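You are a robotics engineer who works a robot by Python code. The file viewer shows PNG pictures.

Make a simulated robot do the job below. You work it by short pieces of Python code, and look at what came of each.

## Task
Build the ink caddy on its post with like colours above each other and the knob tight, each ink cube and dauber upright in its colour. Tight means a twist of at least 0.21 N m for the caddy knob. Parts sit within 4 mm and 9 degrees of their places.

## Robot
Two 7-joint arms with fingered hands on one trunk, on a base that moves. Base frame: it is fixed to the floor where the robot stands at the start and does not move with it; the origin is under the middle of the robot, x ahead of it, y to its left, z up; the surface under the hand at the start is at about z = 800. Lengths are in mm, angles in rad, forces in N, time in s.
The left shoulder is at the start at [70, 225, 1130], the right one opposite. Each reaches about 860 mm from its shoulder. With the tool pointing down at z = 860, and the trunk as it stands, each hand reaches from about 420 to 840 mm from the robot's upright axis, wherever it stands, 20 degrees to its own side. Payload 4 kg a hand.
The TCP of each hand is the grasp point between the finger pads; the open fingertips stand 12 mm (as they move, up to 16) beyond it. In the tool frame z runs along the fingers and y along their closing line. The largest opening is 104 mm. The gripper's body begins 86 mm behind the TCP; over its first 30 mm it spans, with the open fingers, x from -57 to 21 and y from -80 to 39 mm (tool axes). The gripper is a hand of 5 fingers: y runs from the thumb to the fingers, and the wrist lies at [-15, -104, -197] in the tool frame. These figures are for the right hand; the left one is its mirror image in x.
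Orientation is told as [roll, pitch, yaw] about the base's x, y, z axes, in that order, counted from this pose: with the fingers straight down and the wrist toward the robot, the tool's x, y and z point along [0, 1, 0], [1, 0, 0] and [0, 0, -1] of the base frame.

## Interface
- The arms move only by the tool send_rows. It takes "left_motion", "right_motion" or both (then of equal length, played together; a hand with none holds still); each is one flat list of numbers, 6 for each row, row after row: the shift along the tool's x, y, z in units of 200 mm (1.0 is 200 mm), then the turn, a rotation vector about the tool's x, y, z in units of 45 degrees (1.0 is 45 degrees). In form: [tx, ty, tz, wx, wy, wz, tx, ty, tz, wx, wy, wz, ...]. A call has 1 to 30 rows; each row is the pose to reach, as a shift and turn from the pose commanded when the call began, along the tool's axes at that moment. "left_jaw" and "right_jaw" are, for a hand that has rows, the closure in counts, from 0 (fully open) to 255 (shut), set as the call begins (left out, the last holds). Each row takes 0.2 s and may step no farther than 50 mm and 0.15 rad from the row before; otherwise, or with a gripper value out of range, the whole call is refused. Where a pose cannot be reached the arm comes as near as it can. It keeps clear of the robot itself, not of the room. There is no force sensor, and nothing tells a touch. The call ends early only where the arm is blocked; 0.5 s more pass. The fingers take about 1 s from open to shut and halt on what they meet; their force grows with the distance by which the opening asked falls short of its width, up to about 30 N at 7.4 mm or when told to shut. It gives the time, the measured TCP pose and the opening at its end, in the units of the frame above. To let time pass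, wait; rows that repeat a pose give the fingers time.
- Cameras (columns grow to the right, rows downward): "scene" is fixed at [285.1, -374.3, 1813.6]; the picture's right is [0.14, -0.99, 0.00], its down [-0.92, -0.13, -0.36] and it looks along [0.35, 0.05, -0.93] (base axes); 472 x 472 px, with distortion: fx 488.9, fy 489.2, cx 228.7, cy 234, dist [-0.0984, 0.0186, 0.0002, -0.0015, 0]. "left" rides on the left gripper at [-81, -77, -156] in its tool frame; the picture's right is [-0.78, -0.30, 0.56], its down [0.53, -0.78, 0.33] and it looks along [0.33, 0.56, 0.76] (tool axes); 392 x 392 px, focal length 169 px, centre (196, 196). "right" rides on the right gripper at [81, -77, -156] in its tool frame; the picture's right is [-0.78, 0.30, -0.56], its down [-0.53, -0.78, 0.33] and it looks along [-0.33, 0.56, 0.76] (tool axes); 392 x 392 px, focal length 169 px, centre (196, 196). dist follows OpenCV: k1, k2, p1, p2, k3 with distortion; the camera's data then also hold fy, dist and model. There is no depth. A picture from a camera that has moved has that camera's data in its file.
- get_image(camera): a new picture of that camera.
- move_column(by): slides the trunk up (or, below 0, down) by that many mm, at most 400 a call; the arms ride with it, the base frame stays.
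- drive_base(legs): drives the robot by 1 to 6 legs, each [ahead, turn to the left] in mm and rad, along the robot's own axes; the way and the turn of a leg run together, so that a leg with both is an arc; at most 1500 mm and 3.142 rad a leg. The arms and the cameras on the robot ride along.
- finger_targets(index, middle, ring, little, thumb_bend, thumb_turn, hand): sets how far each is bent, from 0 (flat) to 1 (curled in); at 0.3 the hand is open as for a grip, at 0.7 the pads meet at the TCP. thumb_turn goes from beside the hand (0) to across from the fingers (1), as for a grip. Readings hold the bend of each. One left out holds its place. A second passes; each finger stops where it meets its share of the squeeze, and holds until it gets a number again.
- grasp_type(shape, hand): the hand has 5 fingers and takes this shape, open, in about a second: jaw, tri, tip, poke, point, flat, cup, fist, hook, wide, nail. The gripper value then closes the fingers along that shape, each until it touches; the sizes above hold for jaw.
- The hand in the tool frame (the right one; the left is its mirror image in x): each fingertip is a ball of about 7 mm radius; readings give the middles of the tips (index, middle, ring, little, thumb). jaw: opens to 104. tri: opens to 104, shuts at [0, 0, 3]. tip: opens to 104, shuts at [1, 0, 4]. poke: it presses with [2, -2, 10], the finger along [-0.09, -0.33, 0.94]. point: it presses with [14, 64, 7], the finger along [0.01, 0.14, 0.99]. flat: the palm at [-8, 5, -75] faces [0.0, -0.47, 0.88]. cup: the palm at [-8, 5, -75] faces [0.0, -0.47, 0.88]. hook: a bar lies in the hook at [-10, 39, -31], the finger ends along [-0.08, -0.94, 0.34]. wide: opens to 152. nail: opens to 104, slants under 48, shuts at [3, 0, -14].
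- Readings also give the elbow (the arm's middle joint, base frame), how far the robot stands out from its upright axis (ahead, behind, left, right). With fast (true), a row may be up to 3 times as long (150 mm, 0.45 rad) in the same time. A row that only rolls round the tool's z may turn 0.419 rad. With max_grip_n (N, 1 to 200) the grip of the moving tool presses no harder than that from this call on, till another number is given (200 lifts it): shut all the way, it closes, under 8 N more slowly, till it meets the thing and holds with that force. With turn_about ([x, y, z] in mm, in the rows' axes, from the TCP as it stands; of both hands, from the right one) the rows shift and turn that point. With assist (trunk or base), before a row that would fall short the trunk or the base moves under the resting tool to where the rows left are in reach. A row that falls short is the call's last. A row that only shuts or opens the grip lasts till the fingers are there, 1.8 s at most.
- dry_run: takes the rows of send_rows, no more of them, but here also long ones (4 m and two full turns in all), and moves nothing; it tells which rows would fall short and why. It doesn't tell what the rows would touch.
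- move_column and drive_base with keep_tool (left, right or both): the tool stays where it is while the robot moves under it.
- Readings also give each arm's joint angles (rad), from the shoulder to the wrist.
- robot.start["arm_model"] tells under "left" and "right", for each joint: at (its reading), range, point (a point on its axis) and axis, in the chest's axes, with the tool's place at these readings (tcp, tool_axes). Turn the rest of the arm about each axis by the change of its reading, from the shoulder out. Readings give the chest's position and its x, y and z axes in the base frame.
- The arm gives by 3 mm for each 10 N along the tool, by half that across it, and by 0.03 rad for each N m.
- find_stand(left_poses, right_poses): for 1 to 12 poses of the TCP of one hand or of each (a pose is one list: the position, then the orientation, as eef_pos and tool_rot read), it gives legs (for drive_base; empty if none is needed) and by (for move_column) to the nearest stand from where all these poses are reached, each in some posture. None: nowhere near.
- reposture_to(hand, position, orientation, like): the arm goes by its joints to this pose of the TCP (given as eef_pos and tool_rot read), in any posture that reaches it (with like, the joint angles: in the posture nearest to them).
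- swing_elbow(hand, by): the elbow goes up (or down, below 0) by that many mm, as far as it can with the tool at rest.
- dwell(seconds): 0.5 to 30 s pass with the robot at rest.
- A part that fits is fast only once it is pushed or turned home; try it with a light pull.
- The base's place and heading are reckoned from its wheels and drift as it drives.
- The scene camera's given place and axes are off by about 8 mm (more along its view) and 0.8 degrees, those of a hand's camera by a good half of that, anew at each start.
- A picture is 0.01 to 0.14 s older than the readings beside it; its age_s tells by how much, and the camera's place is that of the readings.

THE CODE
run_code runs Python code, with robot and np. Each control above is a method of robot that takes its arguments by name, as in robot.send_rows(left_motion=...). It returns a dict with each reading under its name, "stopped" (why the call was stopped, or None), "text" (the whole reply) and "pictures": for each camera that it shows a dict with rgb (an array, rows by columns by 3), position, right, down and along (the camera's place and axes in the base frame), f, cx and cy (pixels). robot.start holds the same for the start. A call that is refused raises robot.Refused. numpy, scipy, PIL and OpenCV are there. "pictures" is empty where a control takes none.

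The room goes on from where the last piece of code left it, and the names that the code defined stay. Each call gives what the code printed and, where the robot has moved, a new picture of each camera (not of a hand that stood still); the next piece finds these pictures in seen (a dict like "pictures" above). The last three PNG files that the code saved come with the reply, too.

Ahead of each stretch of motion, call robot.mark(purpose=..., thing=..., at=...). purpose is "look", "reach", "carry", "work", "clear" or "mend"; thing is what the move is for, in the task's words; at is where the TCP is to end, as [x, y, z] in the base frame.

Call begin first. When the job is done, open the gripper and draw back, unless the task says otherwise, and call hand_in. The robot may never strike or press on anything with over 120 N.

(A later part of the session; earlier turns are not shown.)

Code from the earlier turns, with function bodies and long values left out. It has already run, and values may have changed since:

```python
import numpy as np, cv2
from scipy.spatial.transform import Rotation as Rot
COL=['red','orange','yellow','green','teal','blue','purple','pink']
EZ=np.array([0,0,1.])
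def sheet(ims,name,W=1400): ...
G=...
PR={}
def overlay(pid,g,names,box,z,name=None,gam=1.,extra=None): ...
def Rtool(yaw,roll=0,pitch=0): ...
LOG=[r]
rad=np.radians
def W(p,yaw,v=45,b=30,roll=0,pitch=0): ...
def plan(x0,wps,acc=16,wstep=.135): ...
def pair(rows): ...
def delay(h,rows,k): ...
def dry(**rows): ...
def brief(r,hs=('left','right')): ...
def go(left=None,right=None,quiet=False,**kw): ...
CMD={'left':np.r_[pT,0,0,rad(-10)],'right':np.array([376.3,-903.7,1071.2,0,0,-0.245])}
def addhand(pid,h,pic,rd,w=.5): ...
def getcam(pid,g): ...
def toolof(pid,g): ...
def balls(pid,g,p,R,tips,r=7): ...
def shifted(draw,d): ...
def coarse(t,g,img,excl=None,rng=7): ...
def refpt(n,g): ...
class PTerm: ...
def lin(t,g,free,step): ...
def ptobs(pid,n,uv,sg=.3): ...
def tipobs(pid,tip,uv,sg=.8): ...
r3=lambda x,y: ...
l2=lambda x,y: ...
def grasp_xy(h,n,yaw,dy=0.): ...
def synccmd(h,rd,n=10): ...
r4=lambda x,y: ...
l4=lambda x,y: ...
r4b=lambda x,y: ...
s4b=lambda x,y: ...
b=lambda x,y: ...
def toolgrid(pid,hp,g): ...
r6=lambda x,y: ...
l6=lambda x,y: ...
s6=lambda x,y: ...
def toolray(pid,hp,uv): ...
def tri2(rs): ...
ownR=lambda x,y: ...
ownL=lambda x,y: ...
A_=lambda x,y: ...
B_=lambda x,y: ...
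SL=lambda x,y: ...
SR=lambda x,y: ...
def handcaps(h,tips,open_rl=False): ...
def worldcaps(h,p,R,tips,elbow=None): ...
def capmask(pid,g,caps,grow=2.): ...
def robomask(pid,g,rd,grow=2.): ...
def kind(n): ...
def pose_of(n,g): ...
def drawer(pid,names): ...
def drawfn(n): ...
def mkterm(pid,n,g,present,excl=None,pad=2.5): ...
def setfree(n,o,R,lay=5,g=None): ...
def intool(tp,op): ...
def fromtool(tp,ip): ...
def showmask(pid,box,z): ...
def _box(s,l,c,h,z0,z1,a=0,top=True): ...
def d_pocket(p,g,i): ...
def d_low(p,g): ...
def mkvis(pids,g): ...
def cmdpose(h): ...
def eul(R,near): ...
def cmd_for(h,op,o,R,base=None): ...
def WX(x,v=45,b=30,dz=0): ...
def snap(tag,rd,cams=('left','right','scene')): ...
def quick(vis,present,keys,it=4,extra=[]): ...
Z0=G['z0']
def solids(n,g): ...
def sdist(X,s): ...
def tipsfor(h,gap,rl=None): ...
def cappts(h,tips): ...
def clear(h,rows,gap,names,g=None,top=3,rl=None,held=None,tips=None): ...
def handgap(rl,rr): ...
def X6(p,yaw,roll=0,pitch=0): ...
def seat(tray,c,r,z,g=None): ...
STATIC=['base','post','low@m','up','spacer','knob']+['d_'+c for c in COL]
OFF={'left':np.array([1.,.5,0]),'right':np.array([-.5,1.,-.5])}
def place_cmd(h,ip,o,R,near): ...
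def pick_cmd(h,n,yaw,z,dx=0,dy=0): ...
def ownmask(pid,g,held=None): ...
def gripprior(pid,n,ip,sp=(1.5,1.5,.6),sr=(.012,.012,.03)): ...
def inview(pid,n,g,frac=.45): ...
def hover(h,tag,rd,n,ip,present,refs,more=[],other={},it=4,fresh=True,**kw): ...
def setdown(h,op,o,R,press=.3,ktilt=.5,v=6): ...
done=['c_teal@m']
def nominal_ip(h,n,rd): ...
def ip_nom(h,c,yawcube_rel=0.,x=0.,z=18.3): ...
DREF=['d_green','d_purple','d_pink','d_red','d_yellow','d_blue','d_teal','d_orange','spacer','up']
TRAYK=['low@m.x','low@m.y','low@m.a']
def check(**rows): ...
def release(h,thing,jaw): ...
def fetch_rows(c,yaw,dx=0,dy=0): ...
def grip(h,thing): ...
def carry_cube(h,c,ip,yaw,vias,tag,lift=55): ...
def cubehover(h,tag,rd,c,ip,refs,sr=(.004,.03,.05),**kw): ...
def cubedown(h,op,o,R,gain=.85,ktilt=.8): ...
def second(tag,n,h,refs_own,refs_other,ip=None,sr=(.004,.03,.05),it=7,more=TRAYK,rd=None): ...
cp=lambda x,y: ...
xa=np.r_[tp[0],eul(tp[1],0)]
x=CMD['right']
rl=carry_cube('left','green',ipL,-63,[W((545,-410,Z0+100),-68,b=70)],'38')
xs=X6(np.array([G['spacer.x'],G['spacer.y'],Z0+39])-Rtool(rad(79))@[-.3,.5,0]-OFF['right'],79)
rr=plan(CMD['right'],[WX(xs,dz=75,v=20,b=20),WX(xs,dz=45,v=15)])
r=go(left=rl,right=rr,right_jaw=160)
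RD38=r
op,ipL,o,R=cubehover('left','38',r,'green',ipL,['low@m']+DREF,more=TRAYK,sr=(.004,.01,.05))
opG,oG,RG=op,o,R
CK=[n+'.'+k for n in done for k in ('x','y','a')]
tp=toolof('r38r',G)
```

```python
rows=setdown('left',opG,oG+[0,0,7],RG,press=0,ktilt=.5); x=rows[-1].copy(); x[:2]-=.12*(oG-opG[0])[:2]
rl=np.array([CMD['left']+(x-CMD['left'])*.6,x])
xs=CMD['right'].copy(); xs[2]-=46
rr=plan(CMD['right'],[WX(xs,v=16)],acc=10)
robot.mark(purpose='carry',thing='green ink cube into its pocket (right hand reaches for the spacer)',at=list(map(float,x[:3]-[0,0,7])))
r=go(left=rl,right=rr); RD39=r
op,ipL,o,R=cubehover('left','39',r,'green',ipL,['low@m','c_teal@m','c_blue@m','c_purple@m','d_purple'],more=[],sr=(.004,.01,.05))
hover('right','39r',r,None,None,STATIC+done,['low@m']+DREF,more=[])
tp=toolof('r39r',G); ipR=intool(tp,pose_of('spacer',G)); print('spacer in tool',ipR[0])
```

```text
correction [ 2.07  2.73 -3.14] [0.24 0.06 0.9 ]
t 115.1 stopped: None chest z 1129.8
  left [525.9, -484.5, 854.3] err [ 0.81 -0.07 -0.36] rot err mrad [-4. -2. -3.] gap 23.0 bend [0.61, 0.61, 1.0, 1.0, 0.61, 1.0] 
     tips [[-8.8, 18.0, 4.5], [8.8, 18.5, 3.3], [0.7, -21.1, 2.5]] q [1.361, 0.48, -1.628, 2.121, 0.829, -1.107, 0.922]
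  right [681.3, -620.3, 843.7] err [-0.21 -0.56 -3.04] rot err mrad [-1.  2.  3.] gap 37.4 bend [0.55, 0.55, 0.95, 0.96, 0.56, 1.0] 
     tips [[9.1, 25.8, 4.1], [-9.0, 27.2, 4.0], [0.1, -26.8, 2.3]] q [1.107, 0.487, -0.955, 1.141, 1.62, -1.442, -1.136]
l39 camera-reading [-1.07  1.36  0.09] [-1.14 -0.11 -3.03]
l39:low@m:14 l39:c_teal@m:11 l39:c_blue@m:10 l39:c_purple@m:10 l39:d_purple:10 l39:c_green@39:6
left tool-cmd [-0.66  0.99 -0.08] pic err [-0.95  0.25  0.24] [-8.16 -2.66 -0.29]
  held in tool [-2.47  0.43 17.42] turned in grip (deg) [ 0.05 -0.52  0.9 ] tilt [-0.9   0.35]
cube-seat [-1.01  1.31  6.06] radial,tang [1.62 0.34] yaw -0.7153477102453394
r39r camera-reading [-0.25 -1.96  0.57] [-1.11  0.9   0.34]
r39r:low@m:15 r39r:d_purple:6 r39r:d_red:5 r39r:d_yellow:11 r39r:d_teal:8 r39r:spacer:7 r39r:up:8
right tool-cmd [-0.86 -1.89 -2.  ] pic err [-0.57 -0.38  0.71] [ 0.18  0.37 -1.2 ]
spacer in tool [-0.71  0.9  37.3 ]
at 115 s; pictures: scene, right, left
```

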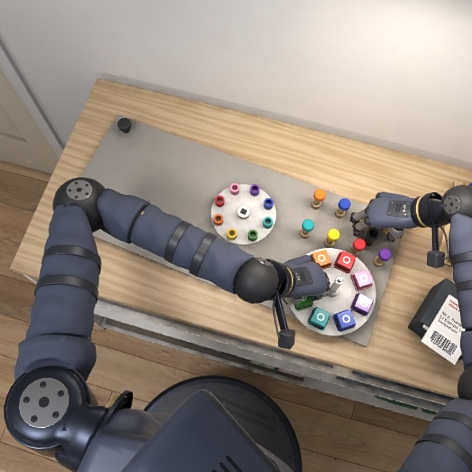

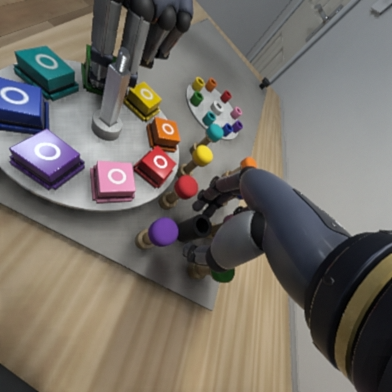

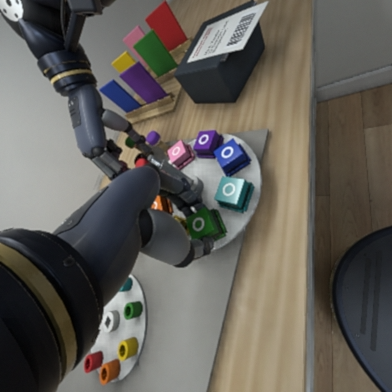

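```python
rl=cubedown('left',op,o+[0,0,.2],R,gain=.7,ktilt=.2)
r=go(left=rl,right=CMD['right'][None],right_jaw=255); RD40=r
op,ipL,o,R=cubehover('left','40',r,'green',ipL,['low@m','c_teal@m','c_blue@m','c_purple@m','d_purple'],more=[],sr=(.03,.05,.05))
sheet([overlay('l40',G,[],(175,185,255,275),8,None,.6),overlay('l40',G,['low@m','c_green@40'],(175,185,255,275),8,None,.6)],'a.png')
```

```text
correction [ 0.68 -0.94 -5.85] [0.14 0.13 0.72]
t 116.4 stopped: None chest z 1129.8
  left [524.3, -486.6, 849.9] err [-1.47 -1.23  1.09] rot err mrad [-2.  5. -1.] gap 23.4 bend [0.61, 0.61, 1.0, 1.0, 0.61, 1.0] 
     tips [[-8.8, 18.0, 4.5], [9.7, 19.2, 2.9], [0.3, -20.7, 3.7]] q [1.353, 0.468, -1.632, 2.108, 0.817, -1.121, 0.939]
  right [681.2, -620.4, 843.8] err [-0.31 -0.66 -2.94] rot err mrad [-1.  2.  3.] gap 21.7 bend [0.62, 0.63, 0.97, 0.98, 0.62, 1.0] 
     tips [[8.7, 17.8, 4.0], [-9.3, 16.5, 4.3], [0.4, -17.0, 2.4]] q [1.107, 0.487, -0.955, 1.141, 1.618, -1.442, -1.136]
l40 camera-reading [ 1.11  0.05 -0.28] [-1.89  0.95  0.43]
l40:low@m:14 l40:c_teal@m:10 l40:c_blue@m:9 l40:c_purple@m:8 l40:d_purple:12 l40:c_green@40:5
left tool-cmd [-1.08  0.64  1.39] pic err [-0.2   1.79  0.42] [-7.32 -3.49  1.15]
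  held in tool [-2.11  0.94 17.25] turned in grip (deg) [-1.86 -0.06  1.61] tilt [-1.98 -0.42]
cube-seat [-0.18 -0.11  1.84] radial,tang [-0.02  0.21] yaw -1.3503389787361755
at 116 s; pictures: scene, right, left, a.png
```

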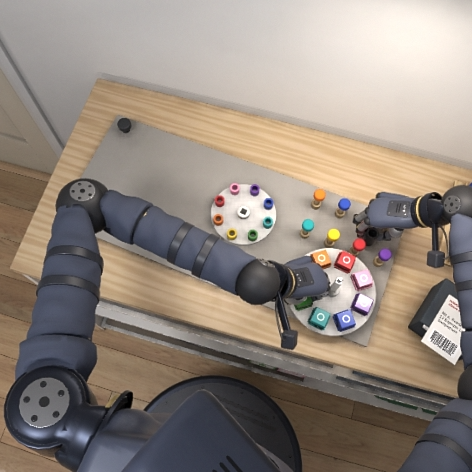

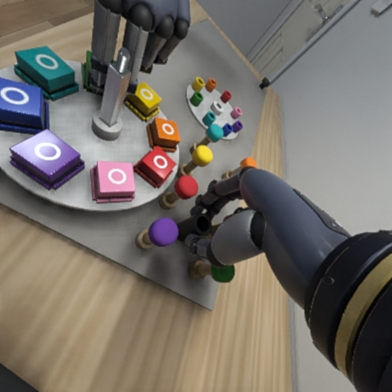

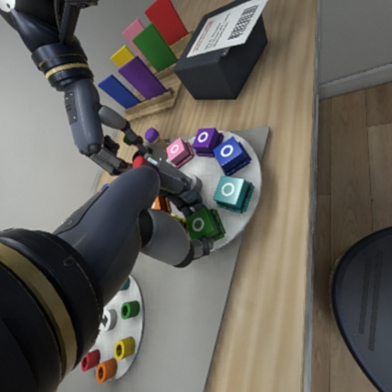

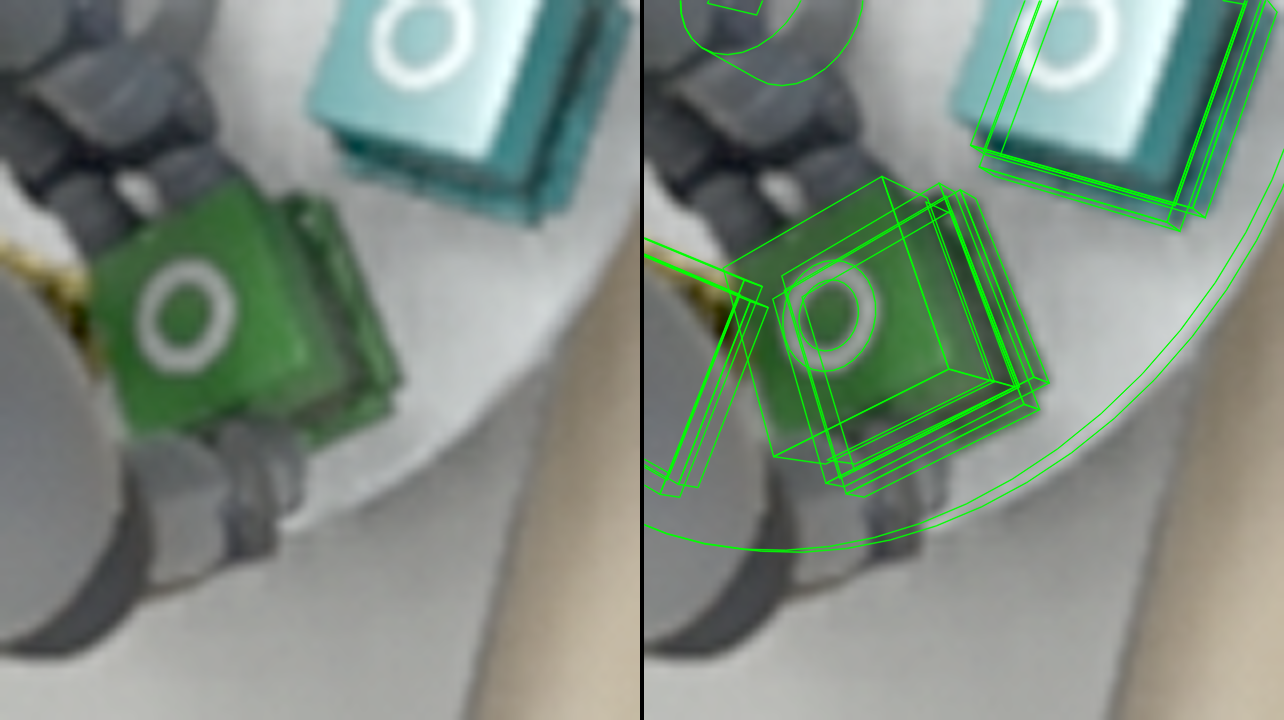

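```python
setfree('c_green@m',*seat('low@m','green',66.1,5.4),lay=2); done.append('c_green@m')
STATIC=[n for n in STATIC if n!='spacer']
ipR=(np.array([-.3,.6,37.3]),ipR[1])
OFF['right']=np.array([0,-.8,-1.]); 
def axis_cmd(h,ip,o,yaw):
    Rt=Rtool(rad(yaw)); return X6(np.array(o)-Rt@ip[0]-OFF[h],yaw)
BX,BY=G['base.x'],G['base.y']
xr=axis_cmd('right',ipR,[BX,BY,Z0+G['st_z']+5],65); x=CMD['right']
rr=delay('right',plan(x,[WX(x,dz=120,v=24,b=45),WX(xr,dz=14,b=20,v=30),WX(xr,v=12)]),2)
OFF['left']=np.array([-.3,.3,0]); xl=X6(np.array([G['up.x'],G['up.y'],Z0+15])-Rtool(rad(-10))@[.3,.7,0]-OFF['left'],-10)
x=CMD['left']; rl=plan(x,[WX(x+[-2,4,0,0,0,0],dz=50,v=25,b=25),W((600,-390,Z0+100),-35,b=60),WX(xl,dz=55,b=25),WX(xl,dz=5,v=16)])
SPTS=np.array([[13*np.cos(a),13*np.sin(a),z] for a in np.arange(8)*np.pi/4 for z in(0,20,37.5)])
print(len(rl),len(rr),handgap(rl,rr),clear('right',rr[3:],22,STATIC+done,held=SPTS,top=4),'|',clear('left',rl[1:],38,STATIC+done,top=4)); check(left=rl,right=rr)
release('left','green ink cube',162)
robot.mark(purpose='carry',thing='spacer over the post (left hand to the upper tray)',at=list(map(float,xr[:3])))
r=go(left=rl,right=rr); RD41=r
op,ipR=hover('right','41',r,'spacer',ipR,STATIC+done,['low@m','base']+DREF+done,sr=(.01,.02,.001),sp=(1.5,1.5,.5),it=6,other={'s':['held']})
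print('spacer-post',op[0]-[BX,BY,Z0+G['po_z']])
sheet([overlay('r41',G,[],(135,170,245,290),6,None,.6),overlay('r41',G,['post','spacer@41','low@m'],(135,170,245,290),6,None,.6)],'a.png')
```

```text
13 14 (65, 13, 'cam', 'm1') d_pink/m3:9.1 post/held:10.4 d_red/i3:12.1 d_green/t3:18.3 | up/t3:5.1 post/m1:10.2 c_green@m/i3:15.4 c_yellow@m/m3:18.4
opened 37.1
t 121.1 stopped: None chest z 1129.4
  left [703.6, -341.4, 825.9] err [ 1.17  1.82 -1.54] rot err mrad [-1.  0. -5.] gap 37.1 bend [0.55, 0.56, 0.95, 0.96, 0.56, 1.0] 
     tips [[-8.3, 26.1, 4.9], [9.1, 26.3, 4.7], [0.1, -26.9, 2.9]] q [1.306, 0.73, -1.576, 1.908, 0.686, -1.3, 1.382]
  right [551.6, -545.4, 958.8] err [-0.31 -0.27 -2.65] rot err mrad [-2.  1.  4.] gap 19.7 bend [0.62, 0.64, 1.0, 1.0, 0.63, 1.0] 
     tips [[8.8, 16.9, 3.1], [-9.7, 15.6, 1.8], [0.2, -16.8, 3.5]] q [1.124, 0.75, -0.918, 1.981, 1.569, -1.375, -0.278]
r41 camera-reading [-1.91  0.65  0.19] [ 0.41  0.99 -1.21]
Traceback (most recent call last):
  File "code86", line 18, in <module>
    op,ipR=hover('right','41',r,'spacer',ipR,STATIC+done,['low@m','base']+DREF+done,sr=(.01,.02,.001),sp=(1.5,1.5,.5),it=6,other={'s':['held']})
           ~~~~~^^^^^^^^^^^^^^^^^^^^^^^^^^^^^^^^^^^^^^^^^^^^^^^^^^^^^^^^^^^^^^^^^^^^^^^^^^^^^^^^^^^^^^^^^^^^^^^^^^^^^^^^^^^^^^^^^^^^^^^^^^^^^^^^
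  File "code8", line 10, in mkall
    t=mkterm(p,n,g,present,EX.get(p))
KeyError: 'spacer'
at 121 s; pictures: scene, right, left
```

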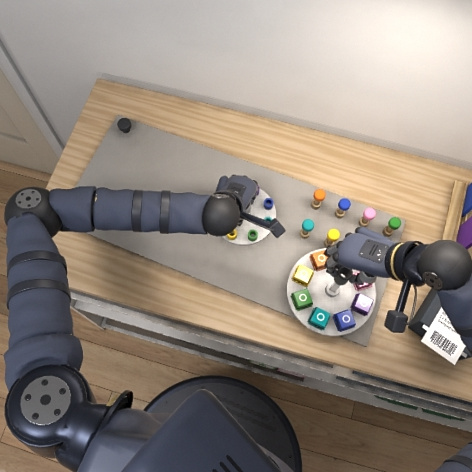

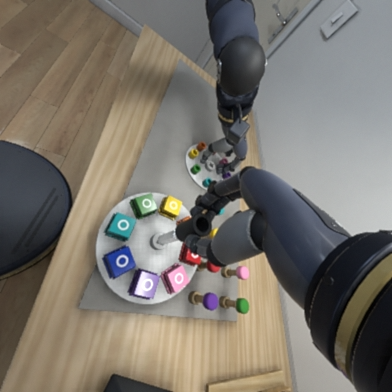

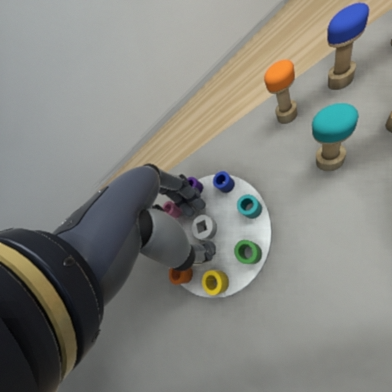

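```python
DREF=[n for n in DREF if n!='spacer']
G['po_from']=38.5
op,ip2=hover('right','41',RD41,'spacer',ipR,STATIC+done,['low@m']+[n for n in DREF if n!='up']+done,sr=(.05,.1,.001),sp=(2,2,1),it=8,other={'s':['held']},fresh=False)
print('spacer-post',op[0]-[BX,BY,Z0+G['po_z']])
sheet([overlay('r41',G,[],(145,190,235,270),7,None,.5),overlay('r41',G,['post','spacer@41'],(145,190,235,270),7,None,.5),overlay('s41',G,[],(315,245,375,305),10,None,.5),overlay('s41',G,['post','spacer@41'],(315,245,375,305),10,None,.5)],'a.png')
```

```text
r41:low@m:16 r41:d_green:10 r41:d_purple:8 r41:d_pink:10 r41:d_red:18 r41:c_teal@m:9 r41:c_blue@m:11 r41:c_yellow@m:13 r41:c_orange@m:7 r41:c_purple@m:11 r41:c_pink@m:10 r41:c_green@m:11 r41:spacer@41:9 s41:spacer@41:10
right tool-cmd [-1.64 -0.12 -2.67] pic err [-0.4  -0.19 -0.14] [-0.91  0.88 -0.84]
  held in tool [-1.8   1.38 36.21] turned in grip (deg) [ 0.45 -2.64  0.01] tilt [-1.52 -2.26]
spacer-post [ 0.05  0.66 18.94]
at 121 s; pictures: a.png
```

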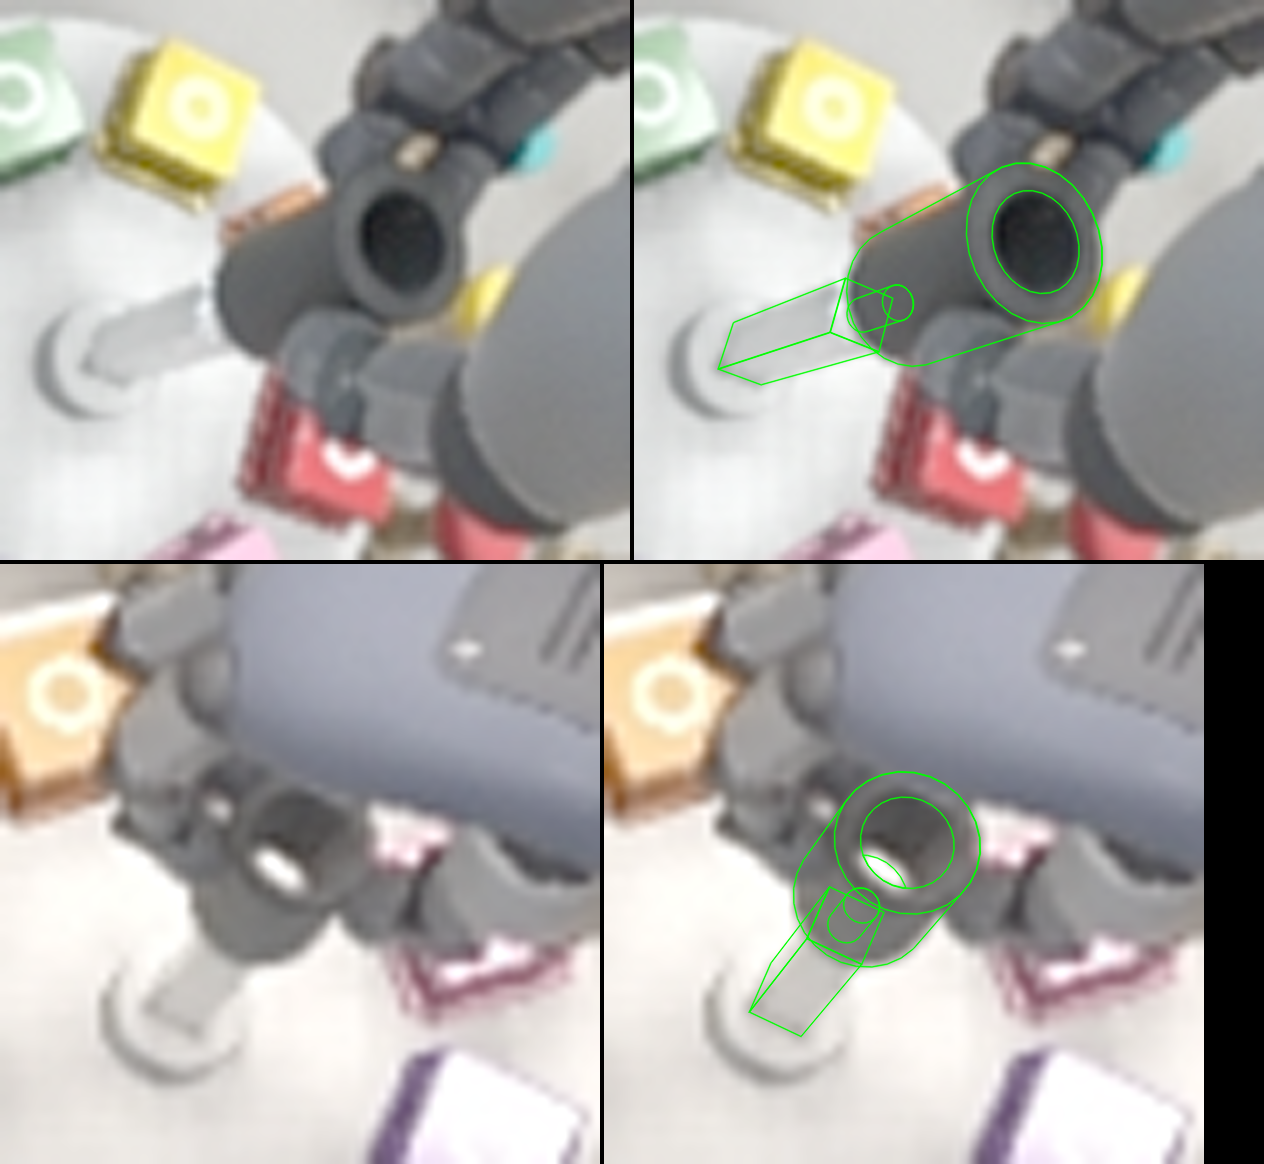

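```python
ipR=ip2; opS=op
hover('left','41l',RD41,None,None,STATIC+done,['up','d_teal','d_orange','d_blue'],more=['up.x','up.y','up.a'])
tp=toolof('l41l',G); ipL=intool(tp,pose_of('up',G)); print('tray in tool',ipL[0])
x=CMD['left'].copy(); x[:3]+=tp[1]@(ipL[0]-[.3,.6,14.2])*[.85,.85,1]; print(x-CMD['left'])
rl=np.array([x+[0,0,2.5,0,0,0],x])
def axis_down(h,op,o,gain=.85,ktilt=1.):
    z=op[1][:,2]; w=np.cross(z,EZ)*ktilt; o=np.array(o,float); o[:2]+=(1-gain)*(op[0]-o)[:2]
    x=cmd_for(h,op,o,Rot.from_rotvec(w).as_matrix()@op[1]); print('  correction',(x-CMD[h])[:3],np.degrees(x-CMD[h])[3:]); return x
xr=axis_down('right',opS,[BX,BY,Z0+G['po_z']+3.5],ktilt=.9)
rr=plan(CMD['right'],[WX(xr,v=7)],acc=7); check(left=rl,right=rr)
robot.mark(purpose='carry',thing='spacer onto the post (left hand at the upper tray hub)',at=list(map(float,xr[:3])))
r=go(left=rl,right=rr); RD42=r
op,ipR=hover('right','42',r,'spacer',ipR,STATIC+done,['low@m']+[n for n in DREF if n!='up']+done,sr=(.02,.02,.001),sp=(1,1,.5),it=7,other={'s':['held']})
print('spacer-post',op[0]-[BX,BY,Z0+G['po_z']]); opS=op
hover('left','42l',r,None,None,STATIC+done,['up','d_teal','d_orange','d_blue'],more=[])
tp=toolof('l42l',G); ipL=intool(tp,pose_of('up',G)); print('tray in tool',ipL[0])
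sheet([overlay('r42',G,[],(145,190,235,270),7,None,.5),overlay('r42',G,['post','spacer@42'],(145,190,235,270),7,None,.5),overlay('s42',G,[],(315,245,375,305),10,None,.5),overlay('s42',G,['post','spacer@42'],(315,245,375,305),10,None,.5)],'a.png')
```

```text
l41l camera-reading [1.14 0.3  0.04] [ 0.92 -1.76  0.99]
l41l:up:12 l41l:d_teal:8 l41l:d_orange:10 l41l:d_blue:12
left tool-cmd [ 2.55  1.49 -0.59] pic err [ 0.86 -0.43  0.98] [ 2.64  0.55 -2.46]
up.x 703.50±0.08, up.y -343.10±0.06, up.a 72.21±0.04
tray in tool [-1.65 -1.2  19.4 ]
[-1.81 -1.35 -5.21  0.    0.    0.  ]
  correction [  1.33  -1.49 -15.46] [ 2.42 -0.38 -0.01]
t 122.3 stopped: None chest z 1129.0
  left [702.7, -343.8, 825.5] err [2.08 0.77 3.27] rot err mrad [-4. -4. -3.] gap 38.2 bend [0.55, 0.56, 0.95, 0.96, 0.55, 1.0] 
     tips [[-8.1, 25.7, 3.8], [9.1, 26.3, 4.7], [1.3, -26.8, 2.8]] q [1.3, 0.723, -1.576, 1.908, 0.677, -1.3, 1.389]
  right [552.3, -545.2, 944.9] err [-0.95  1.42 -1.09] rot err mrad [-4. -1. -1.] gap 19.7 bend [0.62, 0.64, 1.0, 1.0, 0.63, 1.0] 
     tips [[7.7, 17.2, 4.4], [-9.7, 15.6, 1.8], [0.2, -16.8, 3.5]] q [1.093, 0.749, -0.922, 1.948, 1.583, -1.361, -0.304]
r42 camera-reading [-1.   -0.91 -0.75] [-0.88  0.93  0.72]
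r42:low@m:16 r42:d_green:8 r42:d_purple:10 r42:d_pink:8 r42:c_teal@m:10 r42:c_blue@m:11 r42:c_yellow@m:13 r42:c_orange@m:9 r42:c_purple@m:10 r42:c_pink@m:10 r42:c_green@m:9 r42:spacer@42:11 s42:spacer@42:11
right tool-cmd [-1.73  0.76 -0.31] pic err [-0.33 -0.22  1.12] [-1.84  1.55 -0.55]
  held in tool [-1.72  1.27 36.1 ] turned in grip (deg) [ 0.31 -0.25  0.01] tilt [-0.57 -0.45]
spacer-post [-0.02  0.84  5.92]
l42l camera-reading [ 1.74 -0.69  0.96] [ 0.63 -1.39 -2.94]
l42l:up:11 l42l:d_teal:7 l42l:d_orange:11 l42l:d_blue:12
left tool-cmd [ 2.19 -0.1   3.74] pic err [-0.66 -0.56  0.03] [ 2.54  2.31 -2.36]
tray in tool [ 1.69  0.36 18.53]
at 122 s; pictures: scene, right, a.png
```

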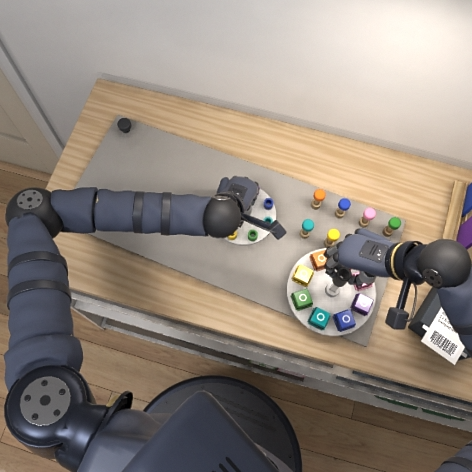

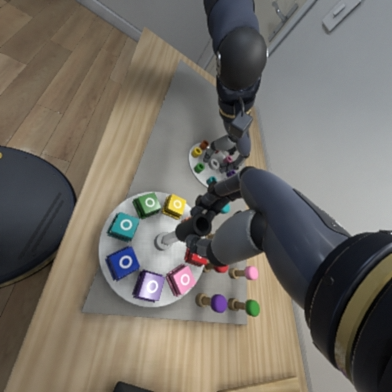

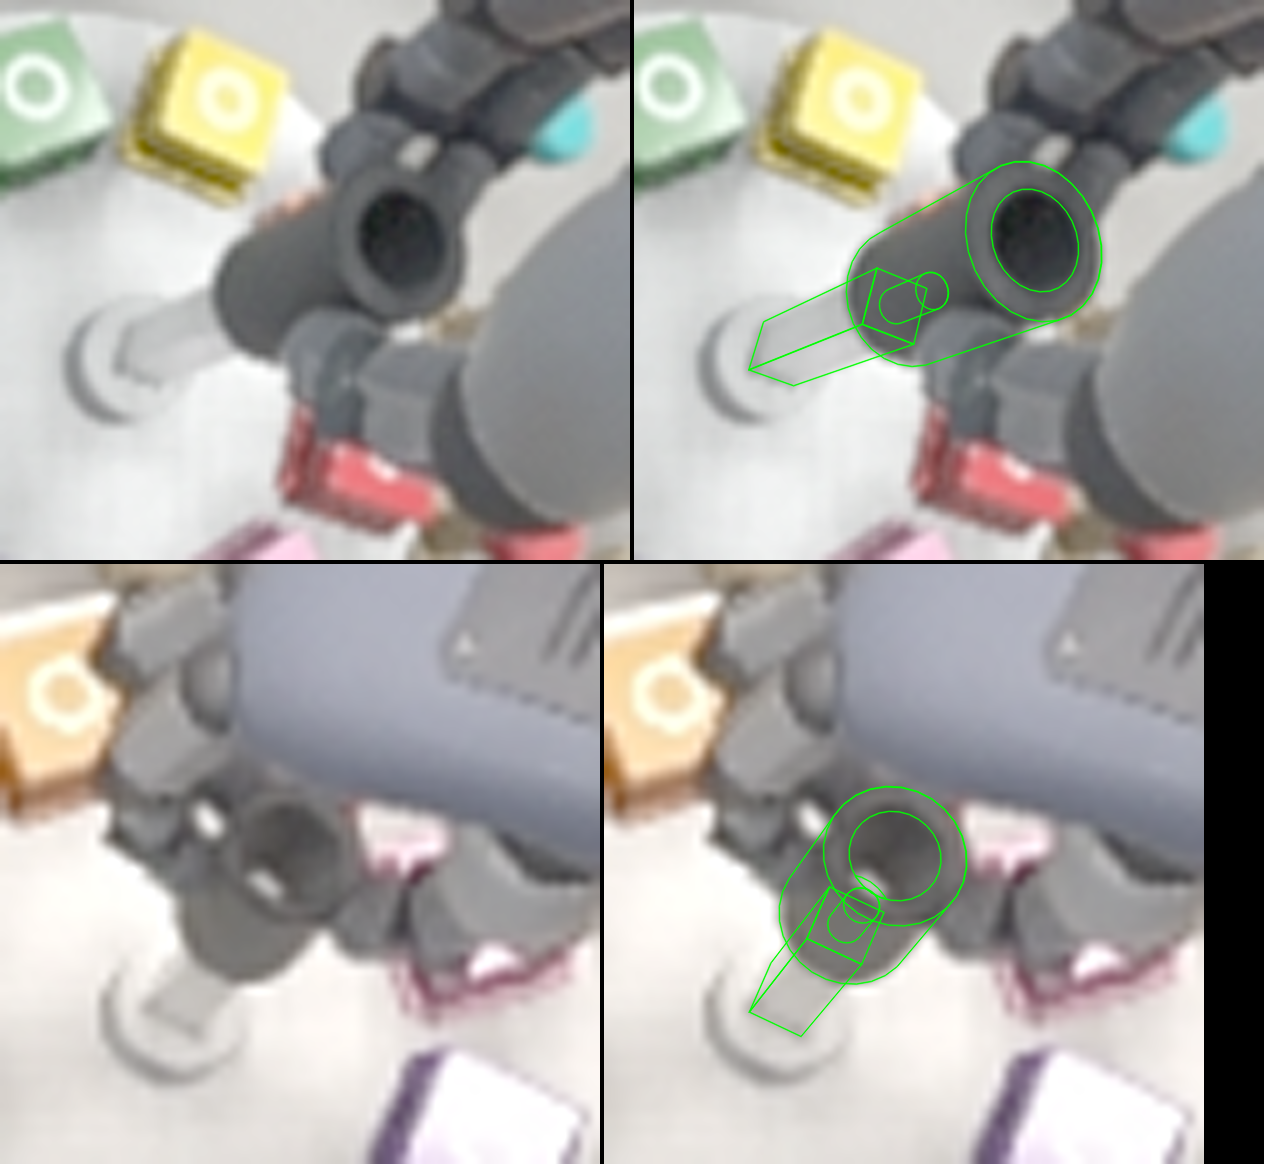

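```python
xr=axis_down('right',opS,[BX,BY,Z0+G['po_z']-4.5],gain=.85,ktilt=.5); d=CMD['right'][2]-xr[2]
rr=np.array([xr+[0,0,z,0,0,0] for z in (d-1.5,d-3.5,d-5.5,d-8,0)])
xl=X6([G['up.x']-1.5,G['up.y']-.5,Z0+48],np.degrees(G['up.a'])-90)
rl=plan(CMD['left'],[WX(CMD['left'],dz=15,v=14,b=8),WX(xl,v=14)],acc=10); check(left=rl,right=rr)
robot.mark(purpose='carry',thing='spacer onto the post (left hand rises to regrip the upper tray)',at=list(map(float,xr[:3])))
r=go(left=rl,right=rr); RD43=r
op,ipR=hover('right','43',r,'spacer',ipR,STATIC+done,['low@m']+[n for n in DREF if n!='up']+done,sr=(.05,.08,.001),sp=(1.5,1.5,1.5),it=7,other={'s':['held']})
print('spacer-post',op[0]-[BX,BY,Z0+G['po_z']]); opS=op
sheet([overlay('r43',G,[],(145,190,235,270),7,None,.5),overlay('r43',G,['post','spacer@43'],(145,190,235,270),7,None,.5),overlay('s43',G,[],(315,245,375,305),10,None,.5),overlay('s43',G,['post','spacer@43'],(315,245,375,305),10,None,.5)],'a.png')
```

```text
correction [  0.16  -0.89 -10.43] [ 0.32 -0.16 -0.  ]
t 123.9 stopped: None chest z 1128.5
  left [702.7, -341.9, 856.6] err [0.7  1.7  1.16] rot err mrad [ 0. -2. -0.] gap 38.2 bend [0.55, 0.56, 0.95, 0.96, 0.55, 1.0] 
     tips [[-9.0, 25.9, 4.2], [9.1, 26.3, 4.7], [-0.7, -27.7, 2.4]] q [1.372, 0.771, -1.564, 1.943, 0.782, -1.243, 1.234]
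  right [554.3, -548.0, 934.1] err [ 0.89 -0.49 -1.46] rot err mrad [ 1. -3. -1.] gap 19.6 bend [0.62, 0.64, 1.0, 1.0, 0.63, 1.0] 
     tips [[9.6, 17.4, 3.7], [-9.7, 15.6, 1.8], [0.2, -16.8, 3.5]] q [1.072, 0.752, -0.925, 1.932, 1.585, -1.349, -0.326]
r43 camera-reading [-0.96 -0.45 -0.01] [-1.56  1.32  0.16]
r43:low@m:15 r43:d_green:9 r43:d_purple:9 r43:d_pink:10 r43:c_teal@m:12 r43:c_blue@m:10 r43:c_yellow@m:12 r43:c_orange@m:8 r43:c_purple@m:10 r43:c_pink@m:9 r43:c_green@m:10 r43:spacer@43:10 s43:spacer@43:11
right tool-cmd [ 0.22 -0.82 -0.3 ] pic err [-0.25 -0.17  1.12] [-2.19  2.79  0.4 ]
  held in tool [ 0.65  1.68 36.11] turned in grip (deg) [-0.7   4.23  0.01] tilt [2.29 3.65]
spacer-post [-0.23  0.01 -4.39]
at 124 s; pictures: scene, right, left, a.png
```

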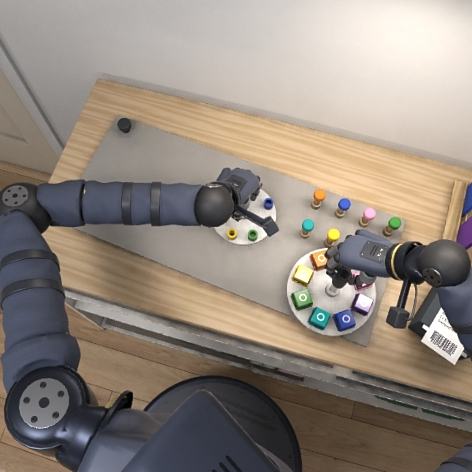

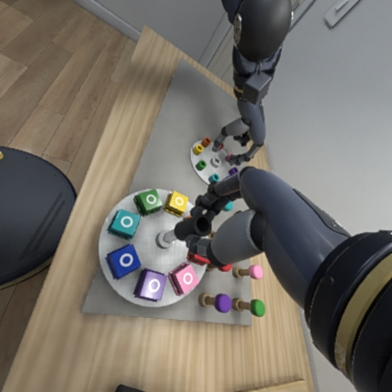

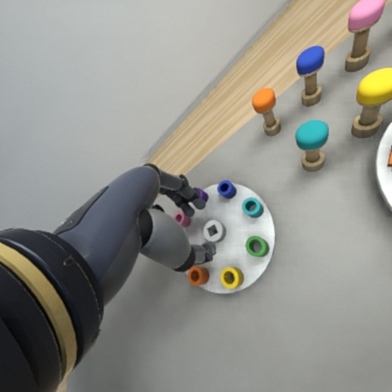

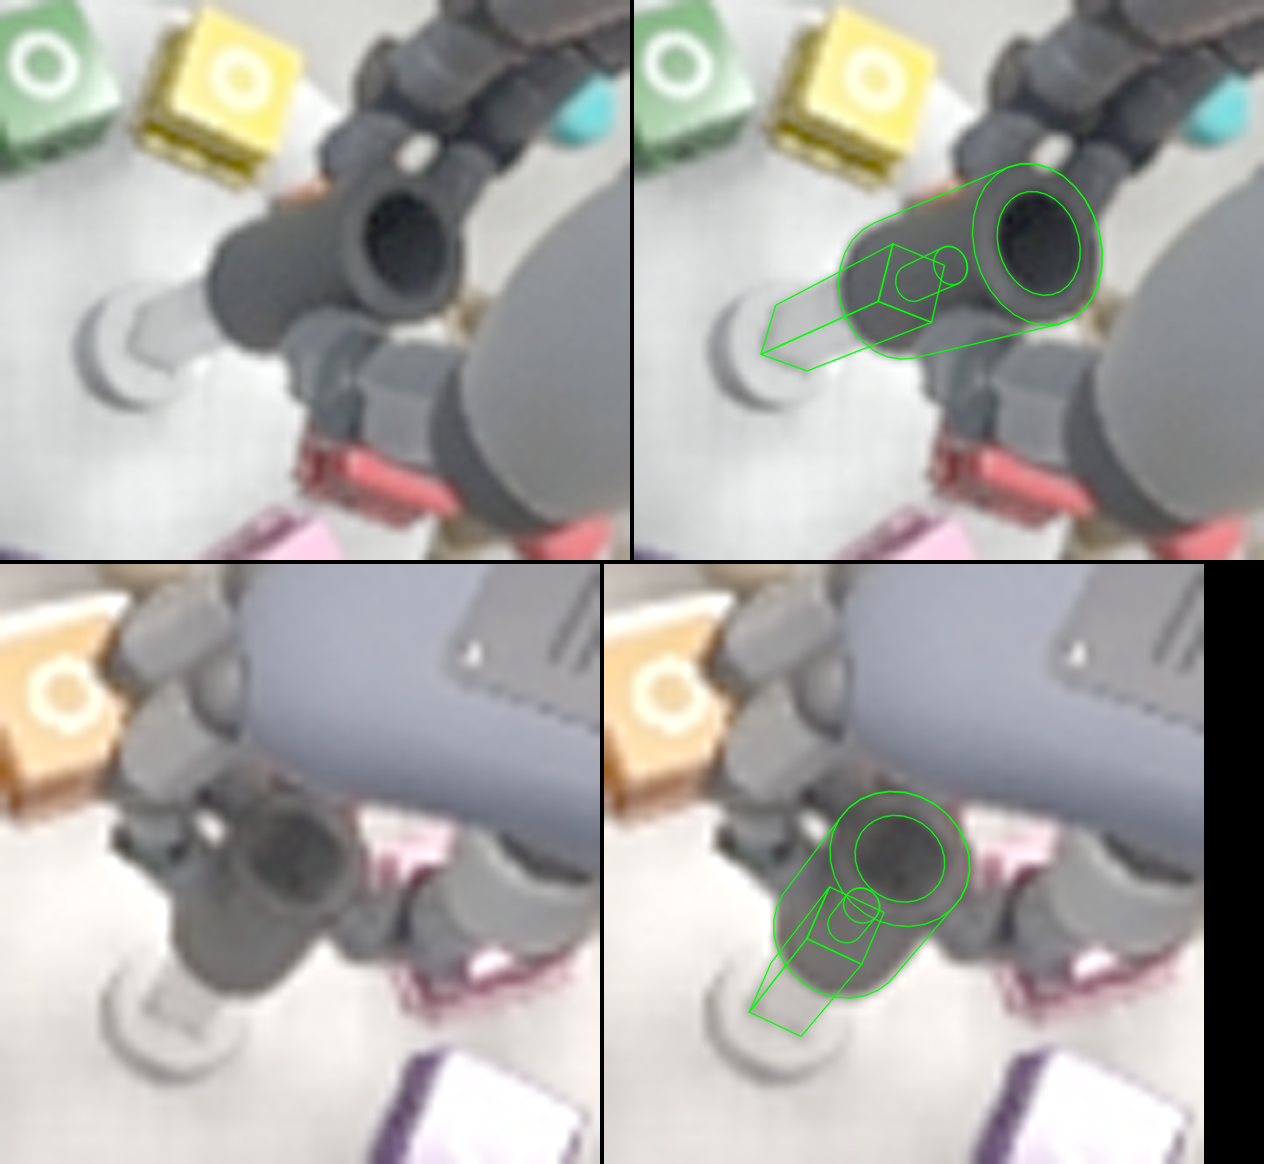

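```python
x=CMD['right'].copy(); x[:2]+=[-1.6,1.2]; x1=x.copy(); x1[2]-=2
x[2]-=opS[0][2]-(G['low@m.z']+20.4)-.3
rr=np.r_[x1[None],plan(x1,[WX(x,v=12)],acc=6)]; print(len(rr),x); check(right=rr)
r=go(right=rr); RD44=r
op,ipR=hover('right','44',r,'spacer',ipR,STATIC+done,['low@m']+[n for n in DREF if n!='up']+done,sr=(.05,.1,.001),sp=(2,2,2),it=7,other={'s':['held']})
print('spacer-hub',op[0]-[BX,BY,G['low@m.z']+20.4]); opS=op
robot.mark(purpose='mend',thing='upper tray (hub too low for the fingers, grip across the sockets)',at=list(map(float,CMD['left'][:3])))
r=robot.grasp_type(shape='wide',hand='left'); LOG.append(r); print(r['left_bend'],r['left_fingertips'],r['left_finger_gap'])
sheet([overlay('r44',G,[],(145,170,255,280),6,None,.5),overlay('r44',G,['post','spacer@44','low@m'],(145,170,255,280),6,None,.5)],'a.png')
```

```text
8 [ 551.81 -546.31  882.71    0.05   -0.01    1.13]
t 126.0 stopped: None chest z 1128.5
  right [550.3, -545.5, 882.8] err [-1.51  0.81  0.09] rot err mrad [ 1. -3. -1.] gap 19.6 bend [0.63, 0.63, 1.0, 1.0, 0.63, 1.0] 
     tips [[9.6, 17.4, 3.7], [-9.7, 15.6, 1.8], [-1.5, -16.5, 2.7]] q [0.967, 0.766, -0.962, 1.936, 1.508, -1.265, -0.379]
r44 camera-reading [ 0.22 -1.62  0.64] [-0.59  0.26 -0.04]
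r44:low@m:14 r44:d_green:11 r44:d_purple:8 r44:c_teal@m:8 r44:c_blue@m:8 r44:c_purple@m:7 r44:c_pink@m:9 r44:c_green@m:13 r44:spacer@44:25 s44:spacer@44:23
right tool-cmd [-1.81 -0.76  0.73] pic err [-0.42 -0.78  0.32] [-2.01  2.78  0.17]
  held in tool [-1.69  0.9  34.58] turned in grip (deg) [ 1.54 -4.45  0.  ] tilt [-0.95  0.23]
spacer-hub [-1.98 -0.44  2.74]
[0.15, 0.18, 0.16, 0.11, 0.01, 1.0] [[-5.7, 80.8, -13.8], [11.1, 81.0, -10.5], [28.9, 78.7, -14.3], [45.8, 71.4, -30.6], [0.7, -81.2, -13.7]] 150.2
at 127 s; pictures: scene, right, left, a.png
```

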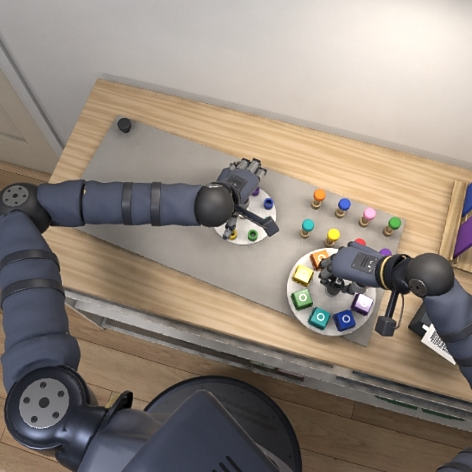

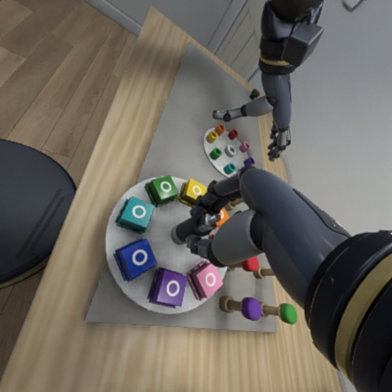

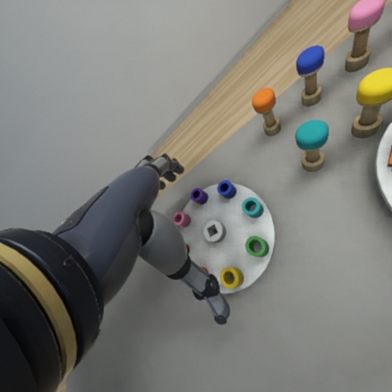

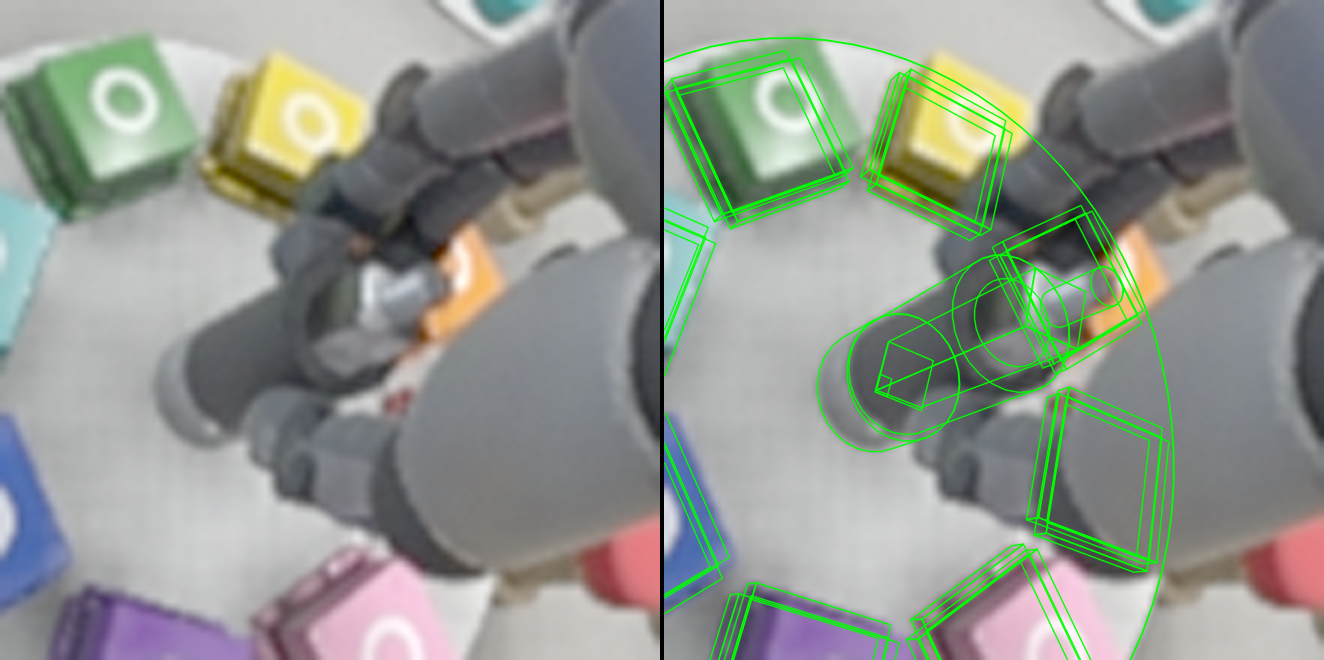

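```python
RD45=r; snap('45',r)
tl=toolof('l45',G)
sheet([overlay('r45',G,[],(200,85,305,180),11,None,.6,balls('r45',G,*tl,r['left_fingertips']))],'a.png')
sheet([overlay('l45',G,[],(125,140,245,335),5,None,.6,balls('l45',G,*tl,r['left_fingertips'])),overlay('s45',G,[],(205,150,285,250),9,None,.7,balls('s45',G,*tl,r['left_fingertips']))],'b.png')
```

```text
l45 camera-reading [1.13 0.42 0.31] [0.48 1.74 0.18]
r45 camera-reading [ 0.2  -1.63  0.72] [-0.39 -1.05 -1.71]
at 127 s; pictures: a.png, b.png
```

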